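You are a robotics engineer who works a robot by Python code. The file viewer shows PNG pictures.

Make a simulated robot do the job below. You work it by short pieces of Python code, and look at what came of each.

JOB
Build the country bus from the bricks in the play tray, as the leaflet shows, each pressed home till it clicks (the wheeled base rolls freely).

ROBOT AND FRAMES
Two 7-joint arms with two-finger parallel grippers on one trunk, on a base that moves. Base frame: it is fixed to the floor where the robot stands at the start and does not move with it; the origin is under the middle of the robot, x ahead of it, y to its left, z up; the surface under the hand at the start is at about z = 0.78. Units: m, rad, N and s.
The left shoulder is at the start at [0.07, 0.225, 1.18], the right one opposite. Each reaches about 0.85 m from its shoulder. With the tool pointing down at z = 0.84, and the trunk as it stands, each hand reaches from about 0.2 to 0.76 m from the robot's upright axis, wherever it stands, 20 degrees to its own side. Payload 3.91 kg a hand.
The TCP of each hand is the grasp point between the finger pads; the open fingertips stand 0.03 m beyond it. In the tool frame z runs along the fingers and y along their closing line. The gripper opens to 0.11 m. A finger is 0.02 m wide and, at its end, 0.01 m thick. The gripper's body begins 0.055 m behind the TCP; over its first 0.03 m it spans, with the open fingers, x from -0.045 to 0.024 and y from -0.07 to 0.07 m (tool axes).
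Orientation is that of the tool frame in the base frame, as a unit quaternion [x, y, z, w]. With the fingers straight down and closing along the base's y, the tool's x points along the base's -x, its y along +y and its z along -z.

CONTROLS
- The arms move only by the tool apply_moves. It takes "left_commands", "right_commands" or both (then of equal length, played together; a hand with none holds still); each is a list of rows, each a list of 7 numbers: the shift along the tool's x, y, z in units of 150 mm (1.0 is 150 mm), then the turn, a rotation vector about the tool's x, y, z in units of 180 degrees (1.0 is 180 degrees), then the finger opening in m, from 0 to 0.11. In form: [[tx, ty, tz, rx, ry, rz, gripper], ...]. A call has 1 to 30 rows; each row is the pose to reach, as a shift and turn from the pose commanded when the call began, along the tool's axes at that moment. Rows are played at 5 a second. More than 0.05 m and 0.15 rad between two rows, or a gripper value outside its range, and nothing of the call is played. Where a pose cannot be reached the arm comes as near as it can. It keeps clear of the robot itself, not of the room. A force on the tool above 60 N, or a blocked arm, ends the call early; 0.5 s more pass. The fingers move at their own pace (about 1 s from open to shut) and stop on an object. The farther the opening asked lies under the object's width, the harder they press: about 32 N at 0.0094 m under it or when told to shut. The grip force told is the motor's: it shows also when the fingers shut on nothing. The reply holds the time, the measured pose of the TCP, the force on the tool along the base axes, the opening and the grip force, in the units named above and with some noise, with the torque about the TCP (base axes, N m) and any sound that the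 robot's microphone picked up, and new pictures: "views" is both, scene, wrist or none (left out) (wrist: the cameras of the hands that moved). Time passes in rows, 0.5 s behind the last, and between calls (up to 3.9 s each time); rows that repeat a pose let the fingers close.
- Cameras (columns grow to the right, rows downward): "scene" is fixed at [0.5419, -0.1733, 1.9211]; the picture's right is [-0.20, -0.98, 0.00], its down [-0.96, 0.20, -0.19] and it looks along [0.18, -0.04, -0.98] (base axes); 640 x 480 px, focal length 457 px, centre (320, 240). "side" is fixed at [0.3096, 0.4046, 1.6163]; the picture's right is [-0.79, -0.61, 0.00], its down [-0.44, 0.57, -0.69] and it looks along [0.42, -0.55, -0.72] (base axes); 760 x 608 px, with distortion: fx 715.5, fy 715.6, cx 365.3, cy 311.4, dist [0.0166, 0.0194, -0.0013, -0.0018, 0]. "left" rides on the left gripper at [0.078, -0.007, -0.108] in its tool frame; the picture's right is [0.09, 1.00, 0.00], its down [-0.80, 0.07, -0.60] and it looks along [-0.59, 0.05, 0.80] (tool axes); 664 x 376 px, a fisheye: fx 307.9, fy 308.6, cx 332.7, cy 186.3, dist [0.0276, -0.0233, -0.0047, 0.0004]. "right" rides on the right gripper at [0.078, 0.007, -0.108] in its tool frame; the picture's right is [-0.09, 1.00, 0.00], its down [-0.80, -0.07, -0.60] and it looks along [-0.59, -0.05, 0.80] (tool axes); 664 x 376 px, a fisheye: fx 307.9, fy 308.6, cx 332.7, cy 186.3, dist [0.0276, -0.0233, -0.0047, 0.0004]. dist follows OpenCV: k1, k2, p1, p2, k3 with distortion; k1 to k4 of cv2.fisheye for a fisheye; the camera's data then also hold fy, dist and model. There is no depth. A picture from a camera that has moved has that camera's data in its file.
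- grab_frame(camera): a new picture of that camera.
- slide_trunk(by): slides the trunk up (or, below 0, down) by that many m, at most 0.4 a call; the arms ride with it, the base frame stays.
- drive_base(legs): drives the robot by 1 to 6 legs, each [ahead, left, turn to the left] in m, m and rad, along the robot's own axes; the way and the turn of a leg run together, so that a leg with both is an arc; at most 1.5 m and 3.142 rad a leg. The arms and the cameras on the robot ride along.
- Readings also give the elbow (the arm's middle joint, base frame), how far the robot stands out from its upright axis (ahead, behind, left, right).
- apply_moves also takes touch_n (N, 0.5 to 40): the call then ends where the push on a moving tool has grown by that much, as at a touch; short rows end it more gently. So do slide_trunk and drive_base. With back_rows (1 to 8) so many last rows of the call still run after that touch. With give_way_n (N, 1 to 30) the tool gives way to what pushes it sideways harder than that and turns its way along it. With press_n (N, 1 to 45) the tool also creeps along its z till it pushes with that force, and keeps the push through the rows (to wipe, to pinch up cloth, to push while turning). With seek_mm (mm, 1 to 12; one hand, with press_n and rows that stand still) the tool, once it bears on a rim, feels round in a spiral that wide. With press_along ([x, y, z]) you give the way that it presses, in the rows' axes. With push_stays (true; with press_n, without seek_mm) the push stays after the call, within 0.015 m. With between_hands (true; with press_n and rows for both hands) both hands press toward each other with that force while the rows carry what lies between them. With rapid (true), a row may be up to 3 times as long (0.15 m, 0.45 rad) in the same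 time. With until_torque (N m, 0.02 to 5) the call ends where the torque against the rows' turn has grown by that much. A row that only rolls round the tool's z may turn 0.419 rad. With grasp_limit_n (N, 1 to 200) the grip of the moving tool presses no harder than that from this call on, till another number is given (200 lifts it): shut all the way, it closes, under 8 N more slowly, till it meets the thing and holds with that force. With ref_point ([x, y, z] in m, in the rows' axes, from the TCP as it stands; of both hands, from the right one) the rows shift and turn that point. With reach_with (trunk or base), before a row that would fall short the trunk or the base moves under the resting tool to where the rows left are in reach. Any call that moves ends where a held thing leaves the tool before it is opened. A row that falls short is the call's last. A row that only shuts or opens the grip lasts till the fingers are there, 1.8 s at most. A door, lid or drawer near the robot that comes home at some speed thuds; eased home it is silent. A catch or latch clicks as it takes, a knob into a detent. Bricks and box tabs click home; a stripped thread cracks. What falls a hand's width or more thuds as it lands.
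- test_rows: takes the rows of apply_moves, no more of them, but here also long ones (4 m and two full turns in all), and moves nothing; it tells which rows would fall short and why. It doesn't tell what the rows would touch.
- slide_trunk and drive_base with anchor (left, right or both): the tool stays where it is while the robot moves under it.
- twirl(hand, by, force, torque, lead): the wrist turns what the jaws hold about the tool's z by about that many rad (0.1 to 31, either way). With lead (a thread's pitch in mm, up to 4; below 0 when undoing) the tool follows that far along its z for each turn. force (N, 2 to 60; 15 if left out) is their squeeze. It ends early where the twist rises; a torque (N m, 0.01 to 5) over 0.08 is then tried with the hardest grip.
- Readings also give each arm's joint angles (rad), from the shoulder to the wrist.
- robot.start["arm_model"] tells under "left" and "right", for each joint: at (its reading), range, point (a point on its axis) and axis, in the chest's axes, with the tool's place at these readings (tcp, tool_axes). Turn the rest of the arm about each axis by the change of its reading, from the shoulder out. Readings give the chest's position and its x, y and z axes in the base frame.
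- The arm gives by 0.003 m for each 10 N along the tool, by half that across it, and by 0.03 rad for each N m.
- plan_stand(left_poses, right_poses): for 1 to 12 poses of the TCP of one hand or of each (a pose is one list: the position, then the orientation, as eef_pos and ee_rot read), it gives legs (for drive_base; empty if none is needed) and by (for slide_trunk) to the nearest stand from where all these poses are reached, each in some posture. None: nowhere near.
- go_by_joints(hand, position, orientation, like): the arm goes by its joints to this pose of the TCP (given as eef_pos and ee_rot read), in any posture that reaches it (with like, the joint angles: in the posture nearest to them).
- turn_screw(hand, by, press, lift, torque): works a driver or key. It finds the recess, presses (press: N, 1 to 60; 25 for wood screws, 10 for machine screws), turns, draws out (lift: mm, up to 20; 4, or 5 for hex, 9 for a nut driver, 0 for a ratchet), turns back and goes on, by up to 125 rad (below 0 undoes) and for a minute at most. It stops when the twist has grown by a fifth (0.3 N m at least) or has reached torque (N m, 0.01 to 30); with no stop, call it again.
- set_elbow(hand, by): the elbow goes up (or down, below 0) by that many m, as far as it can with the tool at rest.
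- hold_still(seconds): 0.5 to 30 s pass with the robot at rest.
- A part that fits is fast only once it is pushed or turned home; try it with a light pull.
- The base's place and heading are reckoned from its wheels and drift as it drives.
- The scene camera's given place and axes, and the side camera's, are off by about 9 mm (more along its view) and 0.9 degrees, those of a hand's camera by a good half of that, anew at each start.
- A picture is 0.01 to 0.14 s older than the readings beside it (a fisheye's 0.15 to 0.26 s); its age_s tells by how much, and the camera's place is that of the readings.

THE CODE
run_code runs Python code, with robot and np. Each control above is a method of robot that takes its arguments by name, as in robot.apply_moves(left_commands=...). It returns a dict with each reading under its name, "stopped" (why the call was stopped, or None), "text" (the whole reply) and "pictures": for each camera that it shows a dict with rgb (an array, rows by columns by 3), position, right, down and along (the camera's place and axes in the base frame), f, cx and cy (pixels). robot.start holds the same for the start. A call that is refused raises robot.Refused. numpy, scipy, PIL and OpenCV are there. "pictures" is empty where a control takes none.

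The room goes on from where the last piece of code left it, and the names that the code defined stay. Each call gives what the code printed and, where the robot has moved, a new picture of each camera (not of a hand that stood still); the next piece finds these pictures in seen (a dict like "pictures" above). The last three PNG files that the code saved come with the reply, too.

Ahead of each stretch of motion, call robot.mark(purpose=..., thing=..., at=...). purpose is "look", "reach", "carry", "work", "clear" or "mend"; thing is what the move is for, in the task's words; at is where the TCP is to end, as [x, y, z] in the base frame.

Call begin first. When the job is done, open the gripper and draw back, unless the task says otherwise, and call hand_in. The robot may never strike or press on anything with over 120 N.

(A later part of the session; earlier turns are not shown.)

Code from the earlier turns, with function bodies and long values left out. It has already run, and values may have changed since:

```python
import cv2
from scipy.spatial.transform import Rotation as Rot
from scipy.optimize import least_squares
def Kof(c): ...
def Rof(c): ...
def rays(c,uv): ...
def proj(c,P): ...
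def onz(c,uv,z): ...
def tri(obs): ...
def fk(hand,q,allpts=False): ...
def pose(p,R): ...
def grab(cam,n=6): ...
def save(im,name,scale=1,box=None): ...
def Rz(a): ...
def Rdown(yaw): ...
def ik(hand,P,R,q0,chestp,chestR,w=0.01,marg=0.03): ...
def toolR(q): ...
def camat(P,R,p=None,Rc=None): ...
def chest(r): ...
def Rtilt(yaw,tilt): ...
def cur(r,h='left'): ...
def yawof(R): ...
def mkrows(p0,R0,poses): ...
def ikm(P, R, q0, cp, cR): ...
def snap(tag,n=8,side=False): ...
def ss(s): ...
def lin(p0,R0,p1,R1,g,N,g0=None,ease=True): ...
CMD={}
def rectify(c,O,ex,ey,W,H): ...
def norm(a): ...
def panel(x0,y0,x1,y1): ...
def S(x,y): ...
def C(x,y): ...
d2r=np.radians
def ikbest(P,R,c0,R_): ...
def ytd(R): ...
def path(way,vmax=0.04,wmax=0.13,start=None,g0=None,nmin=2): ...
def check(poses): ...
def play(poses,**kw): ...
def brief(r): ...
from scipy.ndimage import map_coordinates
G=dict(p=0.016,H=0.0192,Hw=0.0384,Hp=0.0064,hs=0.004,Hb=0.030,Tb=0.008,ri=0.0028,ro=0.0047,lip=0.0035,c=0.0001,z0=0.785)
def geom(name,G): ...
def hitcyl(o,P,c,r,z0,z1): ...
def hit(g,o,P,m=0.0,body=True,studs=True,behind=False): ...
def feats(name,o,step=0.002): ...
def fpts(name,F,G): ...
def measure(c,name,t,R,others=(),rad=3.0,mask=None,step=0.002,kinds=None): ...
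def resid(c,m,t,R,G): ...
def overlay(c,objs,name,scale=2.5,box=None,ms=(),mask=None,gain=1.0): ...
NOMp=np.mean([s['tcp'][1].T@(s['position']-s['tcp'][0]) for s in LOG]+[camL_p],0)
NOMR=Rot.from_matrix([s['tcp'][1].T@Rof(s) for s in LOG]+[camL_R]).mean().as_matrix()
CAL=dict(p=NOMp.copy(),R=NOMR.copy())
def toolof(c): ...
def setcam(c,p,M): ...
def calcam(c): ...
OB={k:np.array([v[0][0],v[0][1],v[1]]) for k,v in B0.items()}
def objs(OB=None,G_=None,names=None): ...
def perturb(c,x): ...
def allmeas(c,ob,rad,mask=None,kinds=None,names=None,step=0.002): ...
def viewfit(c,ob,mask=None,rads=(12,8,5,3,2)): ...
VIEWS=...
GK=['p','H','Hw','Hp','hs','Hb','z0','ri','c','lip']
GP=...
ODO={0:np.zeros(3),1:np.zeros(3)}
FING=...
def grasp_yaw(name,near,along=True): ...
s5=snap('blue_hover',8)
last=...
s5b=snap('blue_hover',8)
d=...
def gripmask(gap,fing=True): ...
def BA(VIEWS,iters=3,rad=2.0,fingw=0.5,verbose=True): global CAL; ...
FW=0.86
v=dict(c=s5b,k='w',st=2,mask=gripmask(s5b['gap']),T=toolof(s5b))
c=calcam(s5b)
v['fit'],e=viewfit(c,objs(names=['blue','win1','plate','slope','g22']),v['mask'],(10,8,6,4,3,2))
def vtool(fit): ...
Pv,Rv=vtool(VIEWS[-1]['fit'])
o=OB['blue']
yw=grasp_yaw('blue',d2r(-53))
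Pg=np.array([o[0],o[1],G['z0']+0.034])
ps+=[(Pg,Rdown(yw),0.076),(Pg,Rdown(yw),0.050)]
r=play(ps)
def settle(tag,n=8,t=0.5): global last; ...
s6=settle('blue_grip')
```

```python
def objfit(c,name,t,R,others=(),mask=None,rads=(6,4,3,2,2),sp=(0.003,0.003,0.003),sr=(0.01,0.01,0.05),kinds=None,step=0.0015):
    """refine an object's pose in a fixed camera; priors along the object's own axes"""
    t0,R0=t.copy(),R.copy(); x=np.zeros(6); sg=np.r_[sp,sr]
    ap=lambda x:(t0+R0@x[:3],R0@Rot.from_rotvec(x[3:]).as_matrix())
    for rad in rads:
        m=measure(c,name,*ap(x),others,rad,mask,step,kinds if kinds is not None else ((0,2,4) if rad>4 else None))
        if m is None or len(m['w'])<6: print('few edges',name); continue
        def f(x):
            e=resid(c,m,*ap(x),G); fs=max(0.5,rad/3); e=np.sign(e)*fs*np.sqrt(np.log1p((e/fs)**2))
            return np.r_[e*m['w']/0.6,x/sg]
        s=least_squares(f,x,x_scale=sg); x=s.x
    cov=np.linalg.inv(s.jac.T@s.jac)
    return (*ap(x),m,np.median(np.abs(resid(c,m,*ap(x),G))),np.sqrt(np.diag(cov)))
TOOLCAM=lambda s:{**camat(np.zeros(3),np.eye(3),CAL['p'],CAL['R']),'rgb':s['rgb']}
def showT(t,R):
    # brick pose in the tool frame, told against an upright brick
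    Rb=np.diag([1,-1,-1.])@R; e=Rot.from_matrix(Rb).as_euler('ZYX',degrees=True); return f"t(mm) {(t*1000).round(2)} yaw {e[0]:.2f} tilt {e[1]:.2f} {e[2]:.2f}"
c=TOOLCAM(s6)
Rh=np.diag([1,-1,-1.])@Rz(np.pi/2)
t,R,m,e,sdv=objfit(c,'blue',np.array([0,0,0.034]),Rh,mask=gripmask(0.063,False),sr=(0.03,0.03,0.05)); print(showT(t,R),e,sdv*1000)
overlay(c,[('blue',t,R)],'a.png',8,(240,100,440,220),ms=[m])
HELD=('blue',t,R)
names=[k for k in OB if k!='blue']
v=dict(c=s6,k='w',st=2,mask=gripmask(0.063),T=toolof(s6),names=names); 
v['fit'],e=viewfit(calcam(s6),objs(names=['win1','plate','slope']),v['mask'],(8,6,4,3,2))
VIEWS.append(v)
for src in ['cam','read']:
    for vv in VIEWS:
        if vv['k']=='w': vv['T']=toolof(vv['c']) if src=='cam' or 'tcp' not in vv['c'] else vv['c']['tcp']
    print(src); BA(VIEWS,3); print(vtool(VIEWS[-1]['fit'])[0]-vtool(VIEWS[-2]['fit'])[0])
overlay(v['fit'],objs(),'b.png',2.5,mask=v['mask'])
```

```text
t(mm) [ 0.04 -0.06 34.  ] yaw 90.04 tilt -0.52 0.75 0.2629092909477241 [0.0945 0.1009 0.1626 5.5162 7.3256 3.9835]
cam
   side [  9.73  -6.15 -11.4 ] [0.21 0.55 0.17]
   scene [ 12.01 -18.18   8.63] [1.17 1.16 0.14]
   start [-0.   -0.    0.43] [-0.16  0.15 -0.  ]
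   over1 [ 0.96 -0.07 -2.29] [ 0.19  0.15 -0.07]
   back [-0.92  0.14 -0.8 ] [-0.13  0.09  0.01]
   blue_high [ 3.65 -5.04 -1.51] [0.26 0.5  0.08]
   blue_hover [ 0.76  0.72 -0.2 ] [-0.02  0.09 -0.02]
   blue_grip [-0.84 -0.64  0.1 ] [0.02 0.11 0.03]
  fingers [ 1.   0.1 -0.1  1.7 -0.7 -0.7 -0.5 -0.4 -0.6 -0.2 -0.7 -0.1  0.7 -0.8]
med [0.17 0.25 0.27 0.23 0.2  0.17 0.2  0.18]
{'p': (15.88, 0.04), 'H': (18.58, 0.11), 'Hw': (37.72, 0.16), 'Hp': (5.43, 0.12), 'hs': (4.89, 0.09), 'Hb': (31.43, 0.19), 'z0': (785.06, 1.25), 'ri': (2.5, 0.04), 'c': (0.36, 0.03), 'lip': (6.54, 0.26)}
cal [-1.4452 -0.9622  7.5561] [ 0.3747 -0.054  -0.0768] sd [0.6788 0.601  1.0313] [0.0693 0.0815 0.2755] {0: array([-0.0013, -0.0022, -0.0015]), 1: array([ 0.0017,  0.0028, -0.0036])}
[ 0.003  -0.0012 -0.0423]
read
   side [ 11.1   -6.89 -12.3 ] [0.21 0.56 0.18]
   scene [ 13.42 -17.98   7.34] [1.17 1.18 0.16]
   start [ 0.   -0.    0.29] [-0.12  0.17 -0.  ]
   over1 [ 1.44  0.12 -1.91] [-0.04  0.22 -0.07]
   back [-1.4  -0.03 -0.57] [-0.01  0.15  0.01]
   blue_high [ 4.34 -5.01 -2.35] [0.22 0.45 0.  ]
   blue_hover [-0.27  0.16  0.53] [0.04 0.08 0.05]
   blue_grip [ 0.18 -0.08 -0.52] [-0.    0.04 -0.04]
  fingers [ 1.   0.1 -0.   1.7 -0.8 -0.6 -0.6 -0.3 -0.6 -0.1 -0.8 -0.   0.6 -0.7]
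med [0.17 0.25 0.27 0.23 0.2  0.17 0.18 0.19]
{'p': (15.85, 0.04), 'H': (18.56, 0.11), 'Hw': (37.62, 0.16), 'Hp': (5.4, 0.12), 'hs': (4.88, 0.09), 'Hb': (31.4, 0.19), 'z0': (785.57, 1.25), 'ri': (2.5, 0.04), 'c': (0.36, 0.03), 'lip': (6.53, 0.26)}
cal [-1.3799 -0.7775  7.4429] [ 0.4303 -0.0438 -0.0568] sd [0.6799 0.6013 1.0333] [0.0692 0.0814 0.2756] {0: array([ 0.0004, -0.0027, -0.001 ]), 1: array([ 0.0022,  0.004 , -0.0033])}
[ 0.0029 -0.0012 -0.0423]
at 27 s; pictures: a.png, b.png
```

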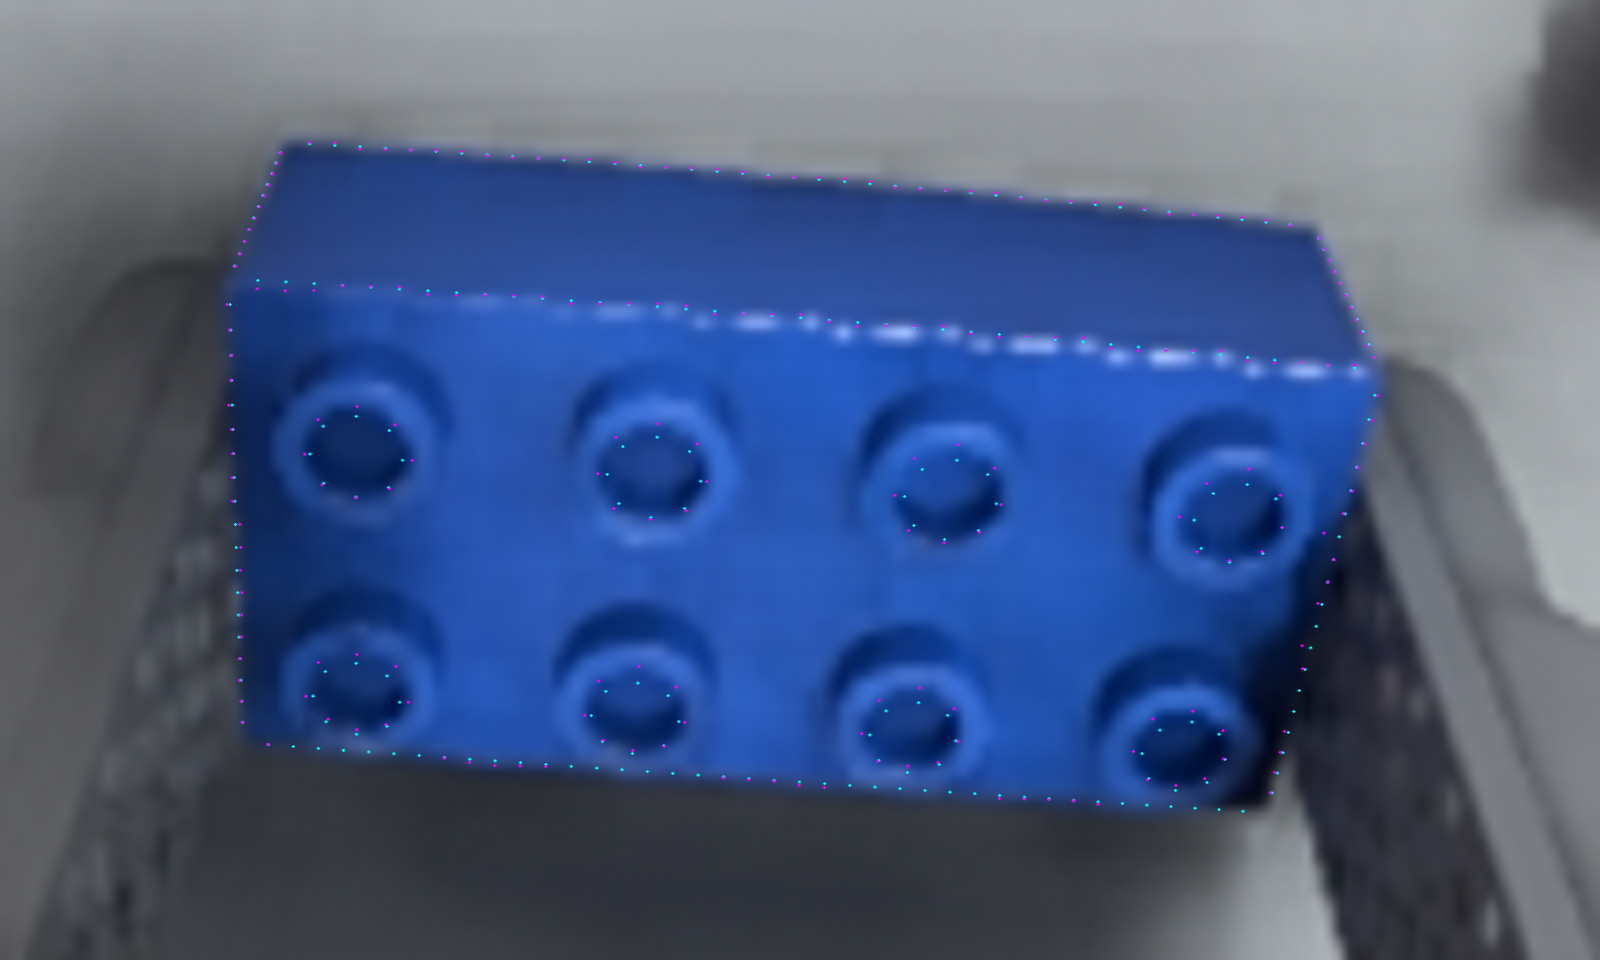

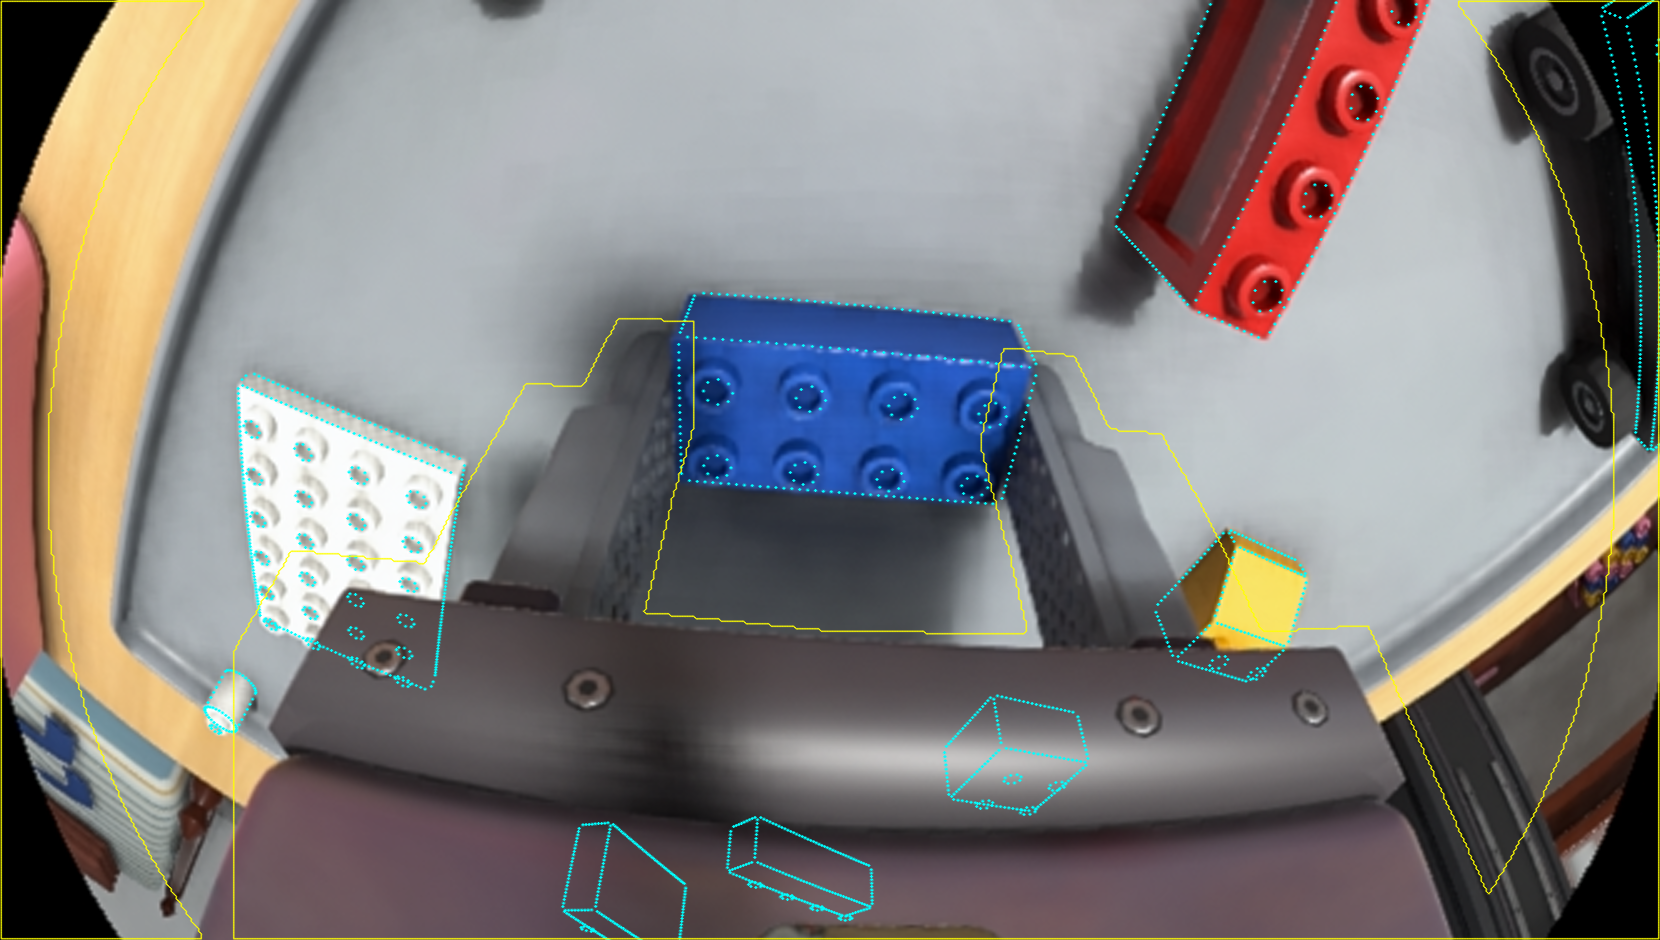

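```python
for vv in VIEWS:
    if vv['k']=='w':
        a=toolof(vv['c']); b=vv['c'].get('tcp',a); vv['T']=((a[0]+b[0])/2,Rot.from_matrix([a[1],b[1]]).mean().as_matrix())
BA(VIEWS,2,verbose=False)
def meanT(s):
    a=toolof(s); b=s['tcp']; return (a[0]+b[0])/2,Rot.from_matrix([a[1],b[1]]).mean().as_matrix()
OB['base'][2]=(OB['base'][2]+np.pi/2)%np.pi-np.pi/2; print(OB['base'],np.degrees(OB['base'][2]))
def slot(name):
    p=G['p']; Hb,H,Hw,Hp=G['Hb'],G['H']+0.0004,G['Hw']+0.0004,G['Hp']+0.0006
    T={'base':(0,0,0,0),'blue':(-p,0,Hb,90),'red':(p,0,Hb,90),'yellow':(-3*p,0,Hb,90),'slope':(3*p,0,Hb,0),'w1':(3.5*p,-1.5*p,Hb,0),'w2':(3.5*p,1.5*p,Hb,0),
       'g14':(-1.5*p,0,Hb+H,90),'win1':(-3.5*p,0,Hb+H,90),'win2':(1.5*p,0,Hb+H,90),'plate':(-p,0,Hb+H+Hw,0),'g22':(0,0,Hb+H+Hw+Hp,0),'tan':(-3*p,0,Hb+H+Hw+Hp,0)}[name]
    return np.array(T[:3]),Rz(d2r(T[3]))
BUILT=['base']
def busT(): o=OB['base']; return np.array([o[0],o[1],G['z0']]),Rz(o[2])
def busobjs(t,R,names=None): return [(n,t+R@slot(n)[0],R@slot(n)[1]) for n in (names or BUILT)]
def placeT(name,bt,bR,yawnear,lift):
    """level tool pose that puts the held brick 'lift' above its slot"""
    st,sR=slot(name); W=bt+bR@st+[0,0,lift]; ht,hR=HELD[1],HELD[2]
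    hy=yawof(np.diag([1,-1,-1.])@hR); y=yawof(bR@sR)-hy
    per={'slope':2*np.pi,'g22':np.pi/2,'tan':np.pi/2}.get(name,np.pi)
    y=yawnear+(y-yawnear+per/2)%per-per/2
    if name in('w1','w2'): y=yawnear
    R=Rdown(y); return W-R@ht,R
CMD['left']=(vtool(VIEWS[-1]['fit'])[0],CMD['left'][1])
Ph,Rh=placeT('blue',*busT(),d2r(-11),0.011); print(Ph,np.degrees(yawof(Rh)))
robot.mark(purpose="carry",thing="blue 2x4 brick",at=[float(x) for x in Ph-[0,0,0.011]])
p0,R0=CMD['left']
def mid(Ra,Rb,s): ya,yb=yawof(Ra),yawof(Rb); return Rdown(ya+((yb-ya+np.pi)%(2*np.pi)-np.pi)*s)
def carry(Ph,Rh,g,ztop,vmax=0.035,g1=None,up=0.6,dn=0.55):
    p0,R0=CMD['left']; g1=g if g1 is None else g1
    d=Ph-p0; a=p0+d*0.03; a[2]=p0[2]+(ztop-p0[2])*up; m=p0+d*0.3; m[2]=ztop; m2=p0+d*0.75; m2[2]=ztop; b=p0+d*0.98; b[2]=Ph[2]+(ztop-Ph[2])*dn
    e=Ph+[0,0,0.0015]
    return path([(a,mid(R0,Rh,0.02),g),(m,mid(R0,Rh,0.3),g+(g1-g)*0.6),(m2,mid(R0,Rh,0.78),g1),(b,mid(R0,Rh,0.99),g1),(e,Rh,g1)],vmax=vmax)+[(Ph,Rh,g1)]
ps=carry(Ph,Rh,0.05,0.90); print(np.array([p[0] for p in ps]),check(ps))
r=play(ps); brief(r)
s7=settle('blue_over'); save(s7['rgb'],'a.png',2.5)
```

```text
[ 0.5886 -0.2932 -0.192 ] -10.999383247396423
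[ 0.573  -0.2902  0.8617] -11.040489129759864
[[ 0.6962 -0.0975  0.8413]
 [ 0.6925 -0.1034  0.8706]
 [ 0.6777 -0.1264  0.8914]
 [ 0.6583 -0.1568  0.9   ]
 [ 0.6401 -0.1852  0.9   ]
 [ 0.6213 -0.2147  0.9   ]
 [ 0.6029 -0.2435  0.9   ]
 [ 0.5826 -0.2752  0.8918]
 [ 0.5741 -0.2884  0.8766]
 [ 0.573  -0.2902  0.8632]
 [ 0.573  -0.2902  0.8617]] every row is in reach
t 29.3 p [ 0.5726 -0.291   0.8606] yaw -11.25 tilt [ 0.35  0.08 -0.  ] F [-0.5, 0.6, -0.2] T [0.01, -0.03, -0.01] gap 0.0629 grip 32.4 q [0.129, 1.314, -0.471, 1.834, -1.312, -0.337, -0.459] stopped None {}
at 30 s; pictures: scene, left, side, a.png
```

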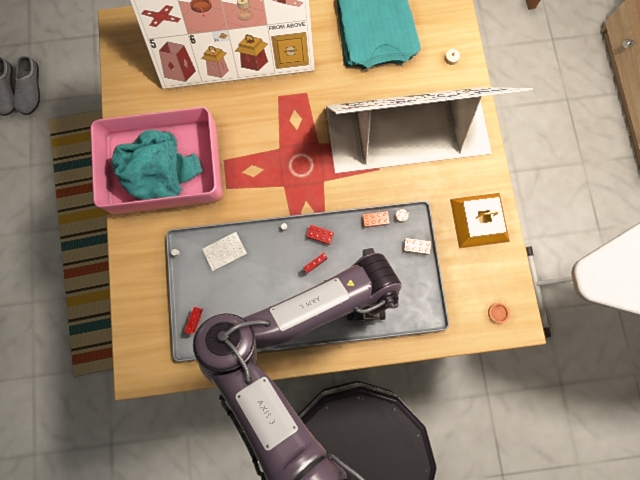

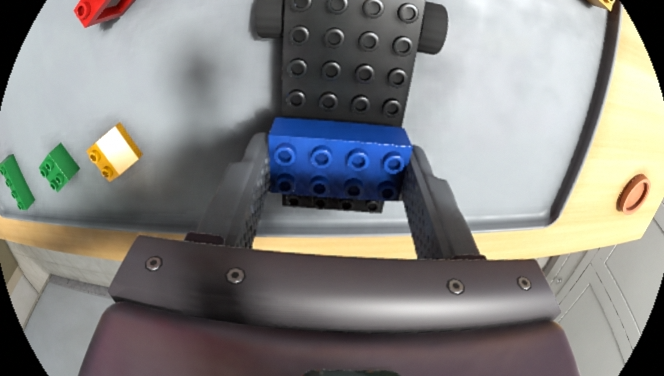

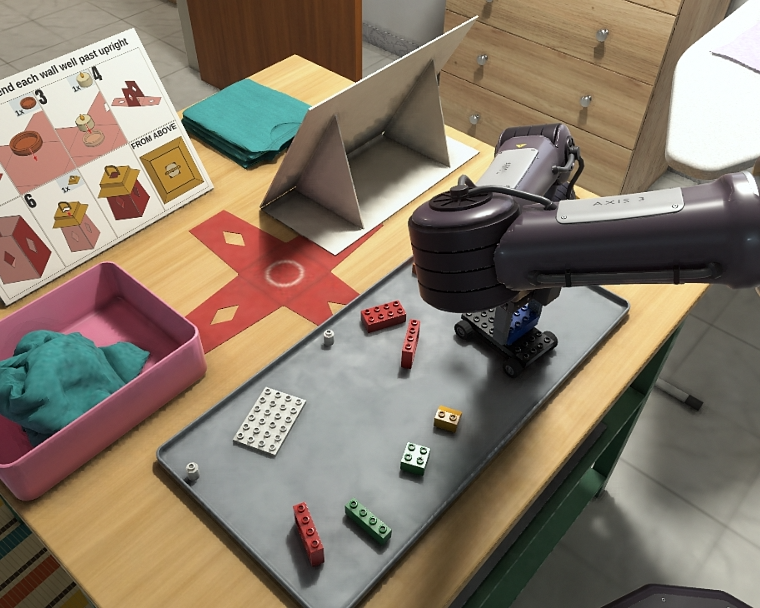

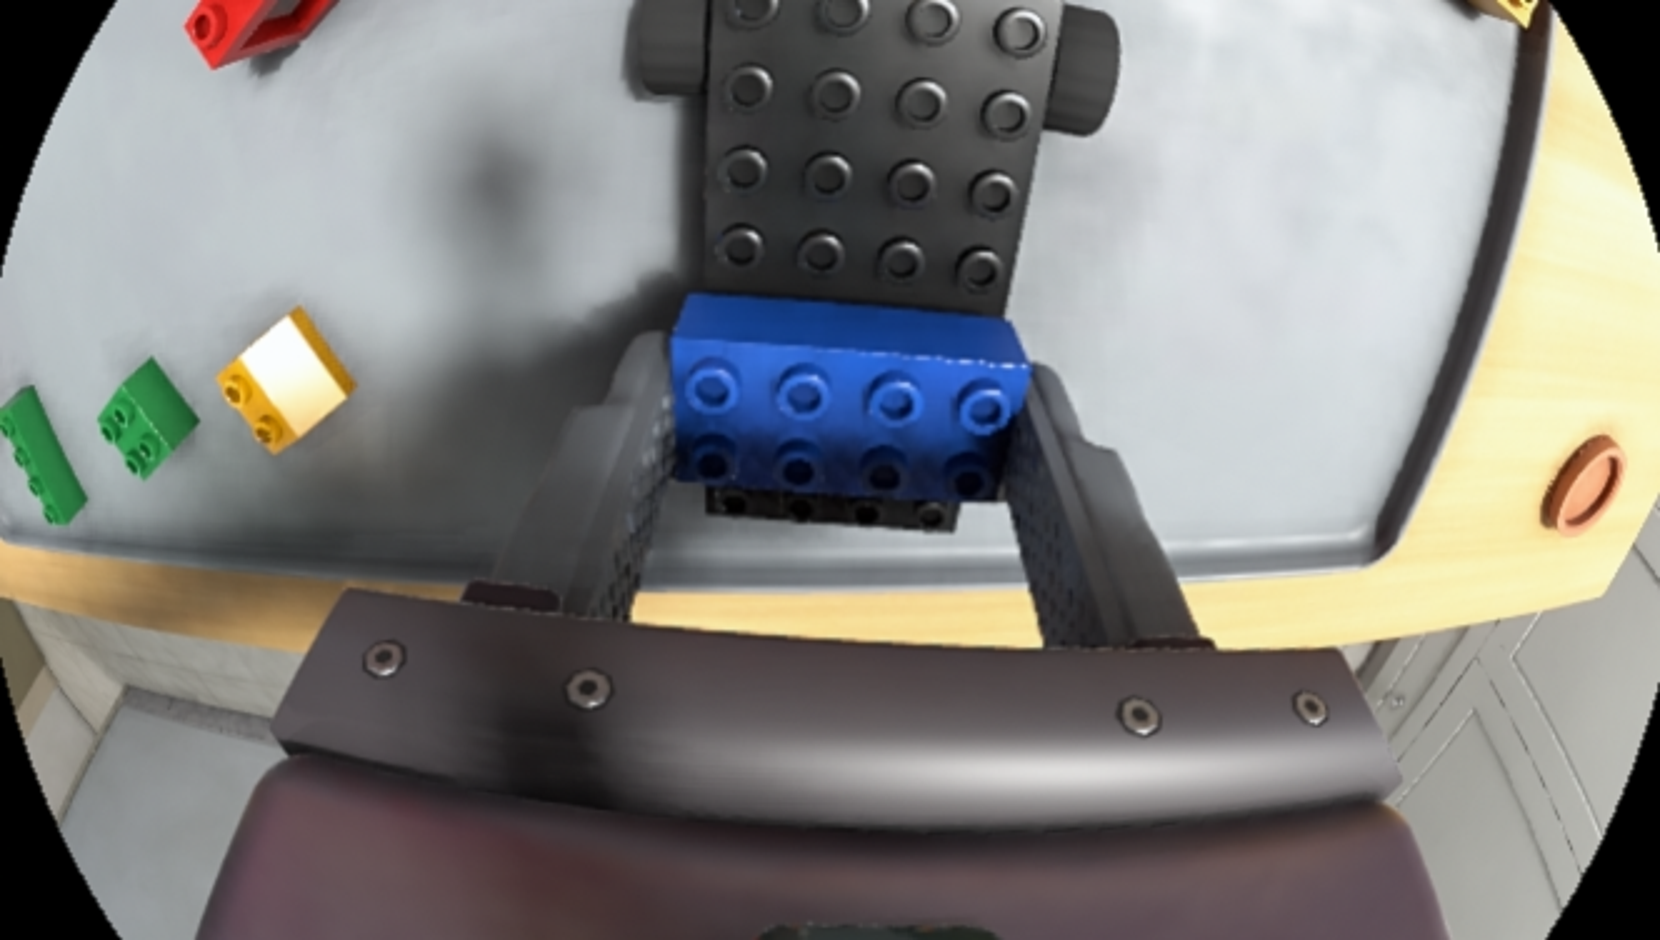

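```python
def heldfit(s,show=True,sr=(0.008,0.008,0.02),sp=(0.002,0.002,0.002),rads=(4,3,2,2)):
    global HELD
    c=TOOLCAM(s); t,R,m,e,sdv=objfit(c,HELD[0],HELD[1],HELD[2],mask=gripmask(s['gap'],False),rads=rads,sr=sr,sp=sp)
    if show: print('held',showT(t,R),'med',round(e,2),'sd',(sdv[:3]*1000).round(2))
    HELD=(HELD[0],t,R); return m
def wcam(s):
    P,R=meanT(s); return setcam(s,P+R@CAL['p'],R@CAL['R']),P,R
def busfit(s,held=True,rads=(8,5,3,2,2),names=None,sz=0.0015,st=0.003,kinds=None,mask=None,init=None):
    c,P,R=wcam(s); mask=gripmask(s['gap']) if mask is None else mask
    oth=[(HELD[0],P+R@HELD[1],R@HELD[2])] if held else []
    t0,R0=init or busT(); x=np.zeros(6); sg=np.array([0.01,0.01,sz,st,st,0.05])
    ap=lambda x:(t0+R0@x[:3],R0@Rot.from_rotvec(x[3:]).as_matrix())
    for rad in rads:
        ob=busobjs(*ap(x)); ms=allmeas(c,ob+oth,rad,mask,kinds=kinds if kinds is not None else ((0,2,4) if rad>4 else None),names=names or BUILT,step=0.0015)
        def f(x):
            D={n:(t,R_) for n,t,R_ in busobjs(*ap(x))}; out=[]; fs=max(0.5,rad/3)
            for m in ms:
                e=resid(c,m,*D[m['name']],G); out.append(np.sign(e)*fs*np.sqrt(np.log1p((e/fs)**2))*m['w']/0.6)
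            return np.concatenate(out+[x/sg])
        so=least_squares(f,x,x_scale=sg); x=so.x
    sdv=np.sqrt(np.diag(np.linalg.inv(so.jac.T@so.jac))); bt,bR=ap(x)
    print('bus shift',(x[:3]*1000).round(2),np.degrees(x[3:]).round(2),'sd',(sdv[:3]*1000).round(2),'n',{m['name']:len(m['w']) for m in ms},'med',round(float(np.median(np.abs(so.fun))*0.6),2))
    if held:
        st_,sR=slot(HELD[0]); rel=bR.T@(oth[0][1]-bt)-st_; e=Rot.from_matrix(sR.T@bR.T@oth[0][2]).as_euler('ZYX',degrees=True)
        print('held - slot (bus axes, mm)',(rel*1000).round(2),'yaw',round((e[0]+45)%90-45,2),'tilt',e[1:].round(2))
    return dict(c=c,P=P,R=R,bt=bt,bR=bR,ms=ms,ob=busobjs(bt,bR)+oth)
m=heldfit(s7)
F7=busfit(s7)
busfit(s7,kinds=(0,),rads=(5,3,2)); busfit(s7,kinds=(3,),rads=(2,2,2),init=(F7['bt'],F7['bR']))
overlay(F7['c'],F7['ob'],'a.png',6.5,(230,0,470,225),ms=F7['ms']+[m],gain=1.5)
```

```text
held t(mm) [ 0.32 -0.13 33.89] yaw 89.95 tilt -0.71 0.33 med 0.28 sd [0.08 0.1  0.18]
bus shift [ 7.16  0.96 10.09] [ 0.01 -0.01 -0.17] sd [0.2 0.1 0.2] n {'base': 99} med 0.2
held - slot (bus axes, mm) [-8.37 -1.72 -0.63] yaw -0.19 tilt [-1.02  0.28]
bus shift [-2.41 -2.08 -1.06] [ 0.01 -0.   -0.18] sd [0.35 0.17 0.36] n {'base': 55} med 0.09
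held - slot (bus axes, mm) [ 1.18  1.36 10.51] yaw -0.18 tilt [-1.01  0.27]
bus shift [0.53 0.8  0.85] [0.01 0.03 1.15] sd [0.46 0.32 0.78] n {'base': 37} med 0.2
held - slot (bus axes, mm) [-8.96 -2.02 -1.5 ] yaw -1.33 tilt [-1.01  0.25]
at 30 s; pictures: a.png
```

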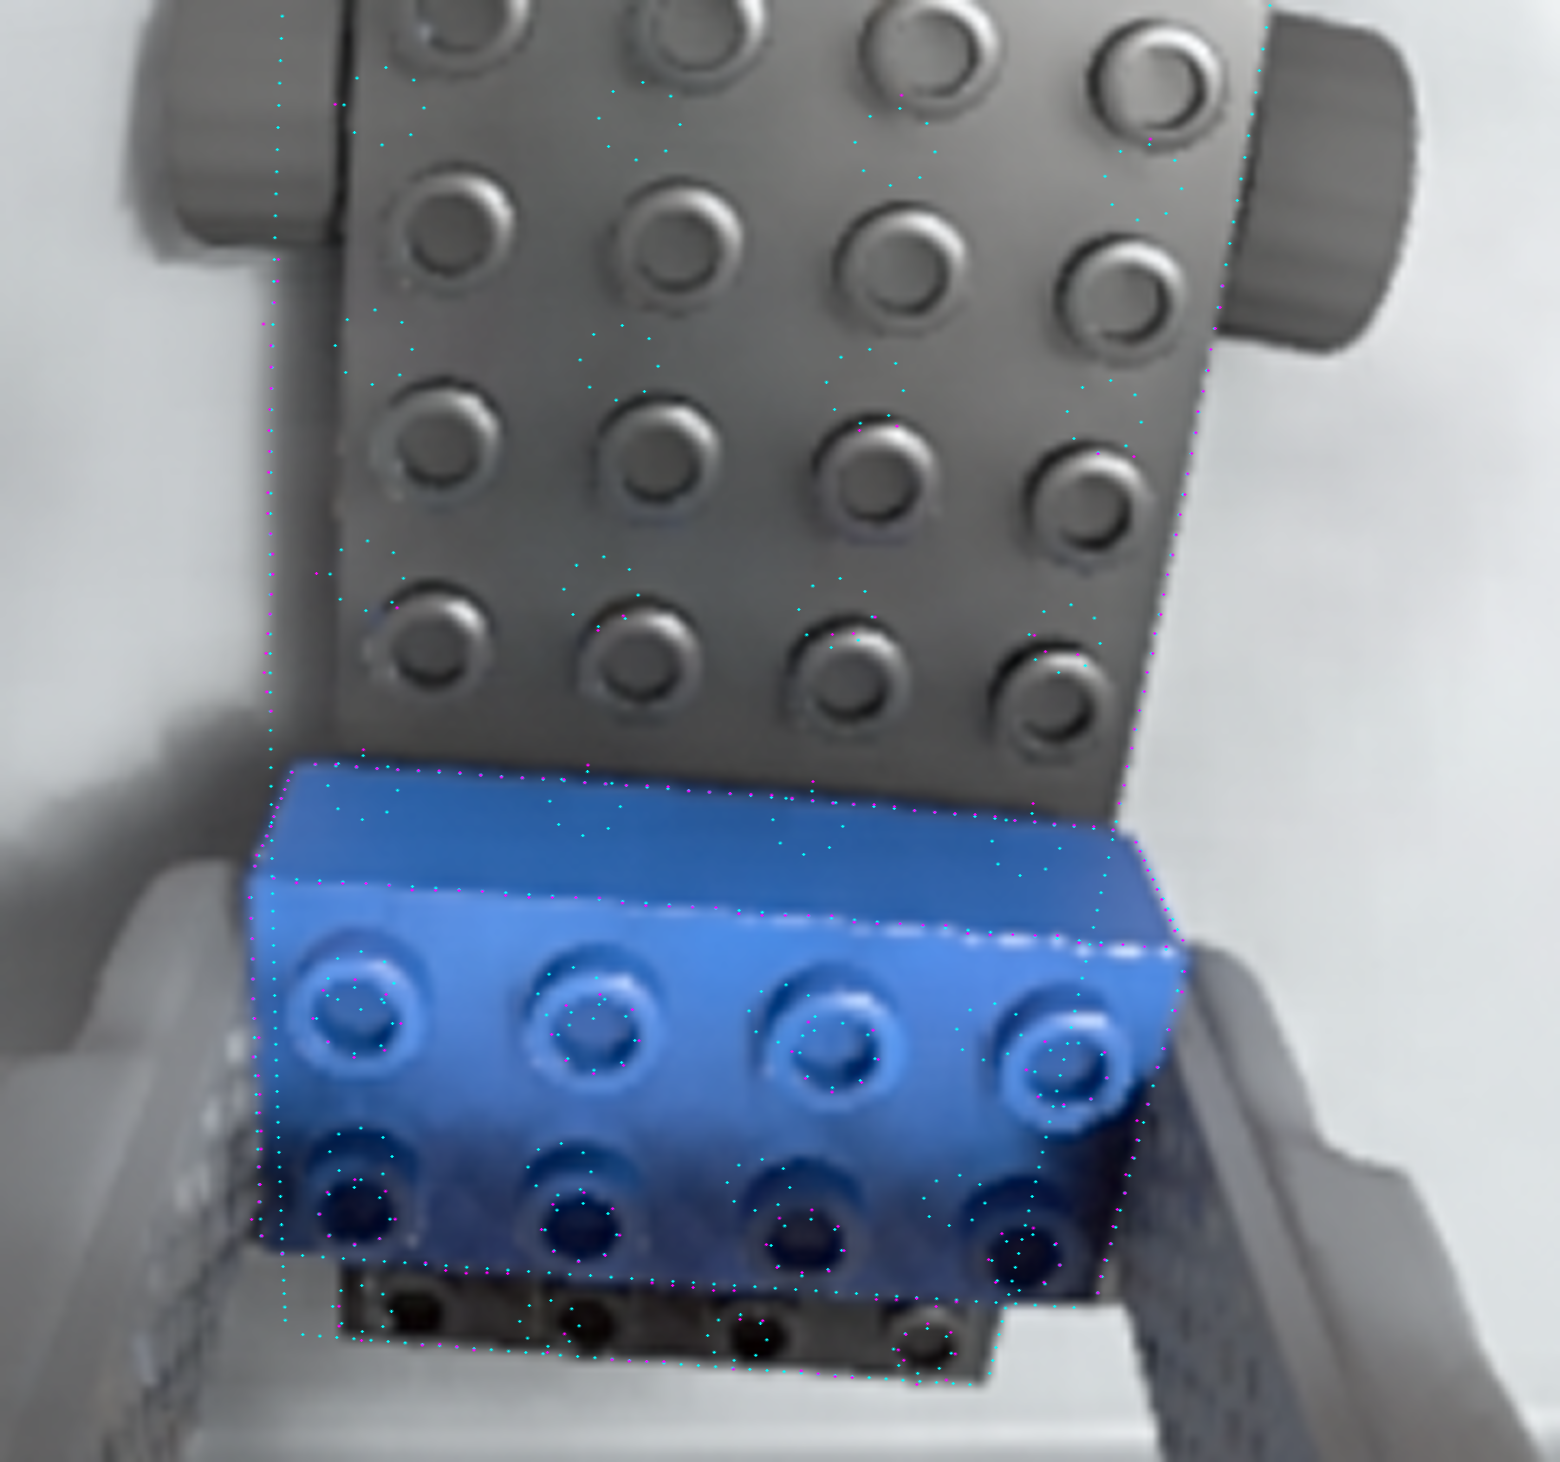

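```python
Fa=busfit(s7,kinds=(0,),rads=(5,3,2))
F7=busfit(s7,rads=(2,2,2),init=(Fa['bt'],Fa['bR']))
def ringscore(c,ob,others,dx,dy,hs,radii,mask):
    g=cv2.GaussianBlur(np.sqrt(np.maximum(c['rgb'].astype(np.float32).mean(2),0)),(0,0),0.5)
    n,t,R=ob; S=geom(n,G)['studs']+[0,0,hs]; W=S@R.T+t; ok=np.ones(len(S),bool)
    for n2,t2,R2 in others: ok&=~hit(geom(n2,G),R2.T@(c['position']-t2),(W-t2)@R2,0.003)
    uv=proj(c,W); ok&=(uv[:,1]>12)&(uv[:,1]<240)&(uv[:,0]>10)&(uv[:,0]<650); ok[ok]&=~mask[uv[ok,1].astype(int),uv[ok,0].astype(int)]
    S=S[ok]; a=np.arange(24)*np.pi/12; cs=np.c_[np.cos(a),np.sin(a),0*a]; out=np.zeros((len(S),len(dx),len(dy)))
    for r_ in radii:
        D=np.stack(np.meshgrid(dx,dy,[0.],indexing='ij'),-1).reshape(-1,3); val=[]
        for e in(-0.0003,0.0003):
            P=S[:,None,None,:]+D[None,:,None,:]+(cs*(r_+e))[None,None]; u=proj(c,P.reshape(-1,3)@R.T+t)
            val.append(map_coordinates(g,[u[:,1],u[:,0]],order=1,mode='nearest').reshape(len(S),len(dx),len(dy),24))
        out+=np.sqrt(np.abs(val[1]-val[0])+0.05).mean(-1)
    return S,out
dx=np.arange(-0.002,0.00201,0.0001)
for ob,oth in [(F7['ob'][0],F7['ob'][1:]),(F7['ob'][1],[])]:
    S,o=ringscore(F7['c'],ob,oth,dx,dx,0.004,[0.003,0.0046],gripmask(0.063,False))
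    for s_,oo in zip(S,o):
        i,j=np.unravel_index(oo.argmax(),oo.shape); print(ob[0],(s_[:2]/G['p']).round(1),round(dx[i]*1000,1),round(dx[j]*1000,1),end=' | ')
    print()
overlay(F7['c'],F7['ob'],'a.png',6.5,(230,0,470,225),ms=F7['ms']+[m],gain=1.5)
```

```text
bus shift [-2.41 -2.08 -1.06] [ 0.01 -0.   -0.18] sd [0.35 0.17 0.36] n {'base': 55} med 0.09
held - slot (bus axes, mm) [ 1.18  1.36 10.51] yaw -0.18 tilt [-1.01  0.27]
bus shift [ 0.04 -0.02  0.01] [0.05 0.01 0.05] sd [0.17 0.12 0.23] n {'base': 177} med 0.23
held - slot (bus axes, mm) [ 1.14  1.43 10.5 ] yaw -0.23 tilt [-0.97  0.26]
base [ 0.5 -1.5] 0.8 1.2 | base [ 0.5 -0.5] -0.3 -0.1 | base [0.5 0.5] -0.3 -0.1 | base [0.5 1.5] -0.3 -0.3 | base [ 1.5 -1.5] -0.4 -0.1 | base [ 1.5 -0.5] -0.4 -0.1 | base [1.5 0.5] -0.4 -0.3 | base [1.5 1.5] -0.4 -0.2 | base [ 2.5 -1.5] 0.2 1.3 | base [ 2.5 -0.5] -0.6 -0.2 | base [2.5 0.5] -0.7 -0.2 | base [2.5 1.5] -0.6 -0.3 | 
blue [-1.5 -0.5] 0.0 0.2 | blue [-1.5  0.5] -0.1 0.4 | blue [-0.5 -0.5] 0.0 0.3 | blue [-0.5  0.5] -0.1 0.3 | blue [ 0.5 -0.5] 0.0 0.3 | blue [0.5 0.5] 0.0 0.4 | blue [ 1.5 -0.5] 0.0 0.3 | blue [1.5 0.5] -0.3 0.3 |
at 30 s; pictures: a.png
```

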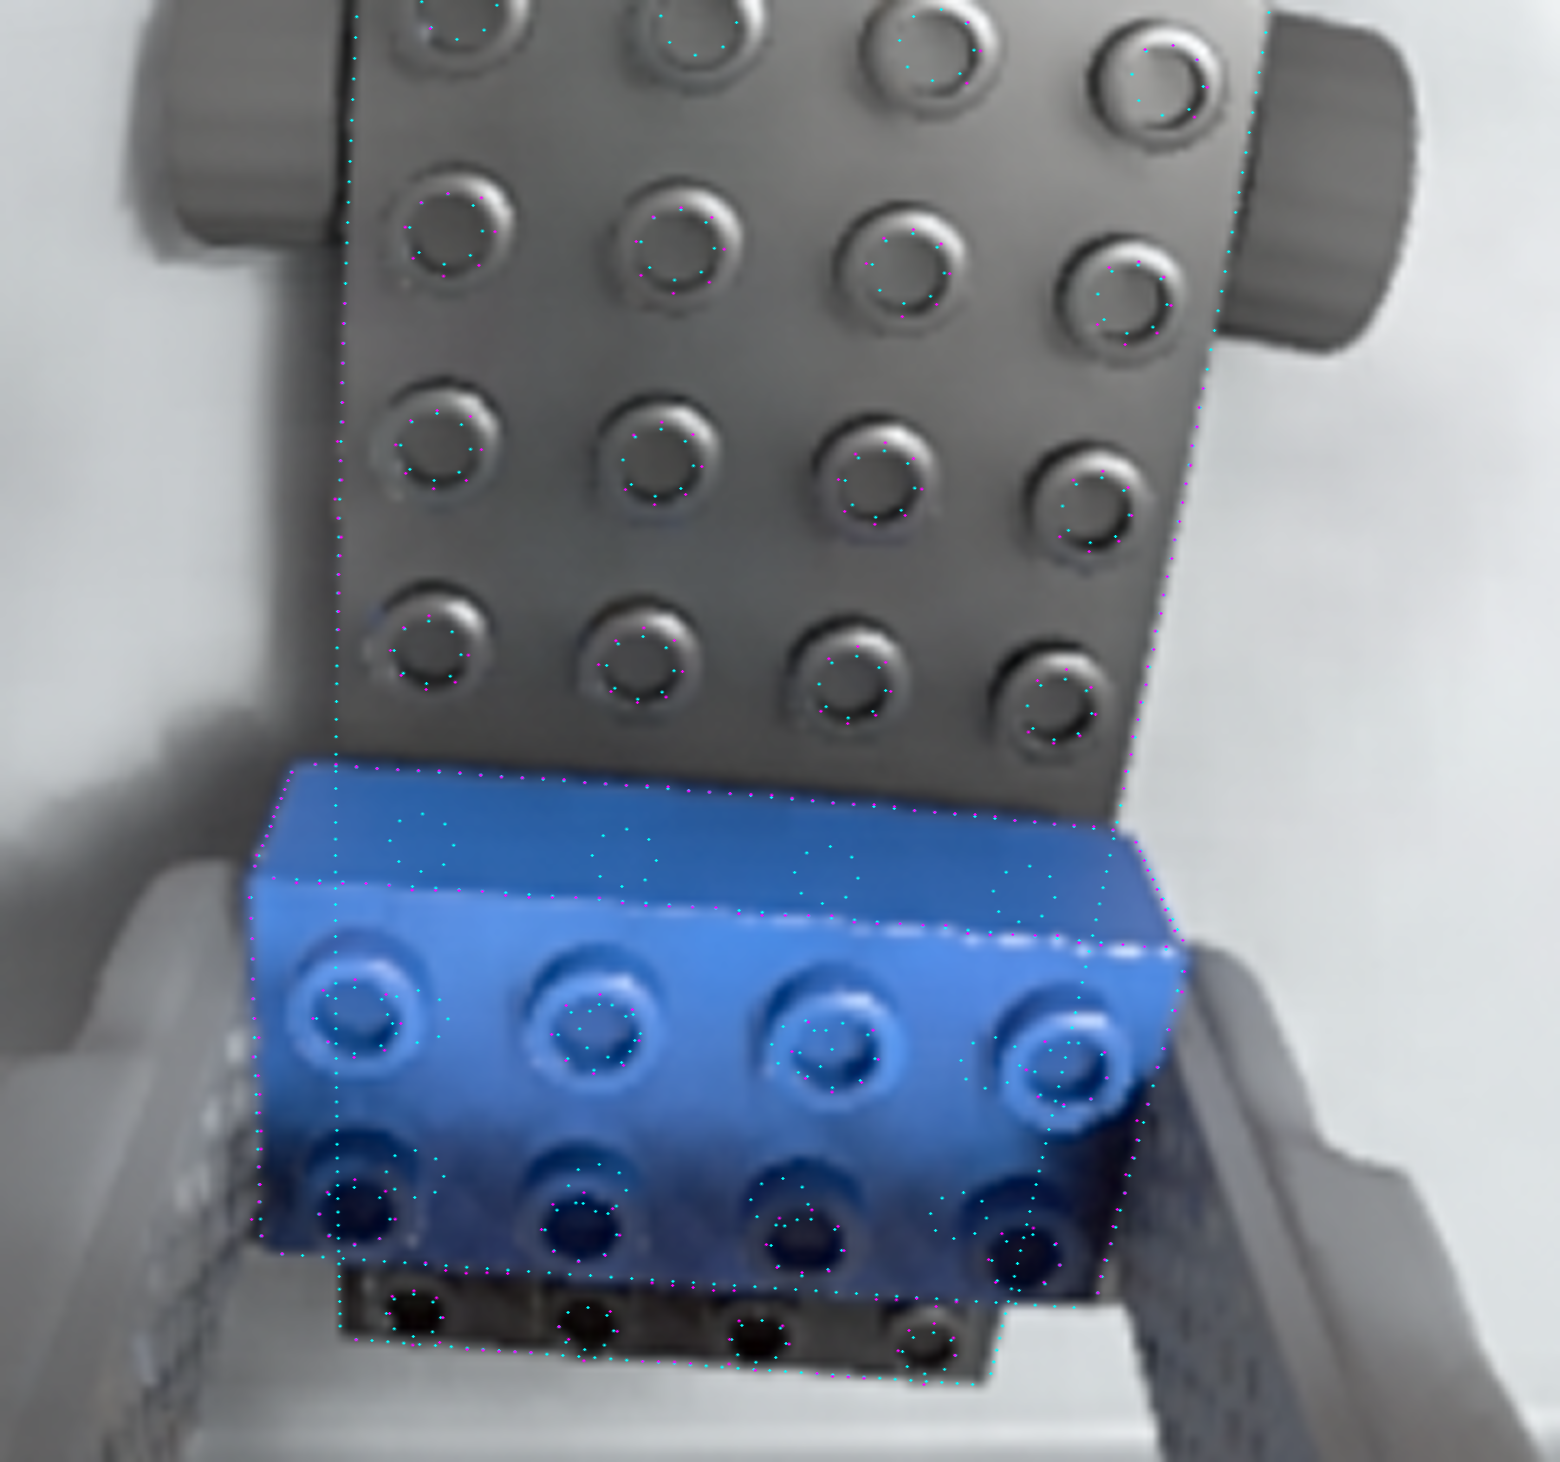

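```python
def heldfit(s,show=True,rads=(4,3,2,2),sp=(0.002,0.002,0.002),spitch=0.012,syaw=0.01):
    """pose of the held brick in the tool frame; the pads keep it square about the tool's x"""
    global HELD
    c=TOOLCAM(s); n,t,R=HELD; F_=np.diag([1,-1,-1.]); y=yawof(F_@R)
    if n not in('w1','w2','tan'): y=np.round(y/(np.pi/2))*np.pi/2
    else: syaw=0.1 if n=='tan' else 1e-4
    R=F_@Rz(y); alongy=abs(np.sin(y))>0.7
    sr=(spitch,0.003,syaw) if alongy else (0.003,spitch,syaw)
    if n in('w1','w2','tan'): sr=(0.006,0.006,syaw)
    t,R,m,e,sdv=objfit(c,n,t,R,mask=gripmask(s['gap'],False),rads=rads,sr=sr,sp=sp)
    if show: print('held',showT(t,R),'med',round(e,2),'sd',(sdv[:3]*1000).round(2))
    HELD=(n,t,R); return m
m=heldfit(s7); F7=busfit(s7,rads=(2,2),init=(F7['bt'],F7['bR']))
def level(F): return F['bt'],Rz(yawof(F['bR']))
def aim(F,lift):
    CMD['left']=(F['P'],F['R']); st,sR=slot(HELD[0])
    bt,bR=level(F); bt=F['bt']+F['bR']@st-bR@st
    return placeT(HELD[0],bt,bR,yawof(F['R']),lift)
P1,R1=aim(F7,0.0062); print(P1-F7['P'],np.degrees(yawof(R1)-yawof(F7['R'])))
p0,R0=CMD['left']
r=play([(np.r_[P1[:2],(p0[2]+P1[2])/2],R1,0.05),(P1,R1,0.05)]); brief(r)
s8=settle('blue_over2'); m=heldfit(s8); F8=busfit(s8,rads=(4,3,2,2),init=(F7['bt'],F7['bR'])); print(F8['P']-P1,np.degrees(np.r_[ytd(F8['R'])]))
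overlay(F8['c'],F8['ob'],'a.png',5,(230,0,470,225),ms=F8['ms']+[m],gain=1.5)
```

```text
held t(mm) [ 0.31 -0.01 34.02] yaw 90.22 tilt -0.10 0.06 med 0.26 sd [0.06 0.1  0.18]
bus shift [0.01 0.02 0.  ] [ 0.04  0.01 -0.01] sd [0.17 0.12 0.23] n {'base': 178} med 0.23
held - slot (bus axes, mm) [ 1.11  1.32 10.36] yaw 0.05 tilt [-0.31 -0.01]
[-0.0013 -0.0009 -0.0042] -0.04602974842127534
t 30.6 p [ 0.5719 -0.2908  0.8563] yaw -10.78 tilt [-0.12 -0.1  -0.  ] F [-0.3, 0.4, -0.4] T [0.0, -0.02, 0.01] gap 0.0629 grip 32.0 q [0.119, 1.311, -0.475, 1.831, -1.29, -0.337, -0.461] stopped None {}
held t(mm) [ 0.3  -0.01 33.98] yaw 90.22 tilt -0.10 0.13 med 0.27 sd [0.06 0.1  0.19]
bus shift [0.32 0.44 0.16] [ 0.05 -0.03 -0.07] sd [0.17 0.12 0.22] n {'base': 187} med 0.23
held - slot (bus axes, mm) [0.39 0.25 6.65] yaw 0.6 tilt [0.22 0.29]
[0.0009 0.0006 0.0006] [-10.8221  -0.1606  -0.1489  -0.0002]
at 31 s; pictures: scene, left, side, a.png
```

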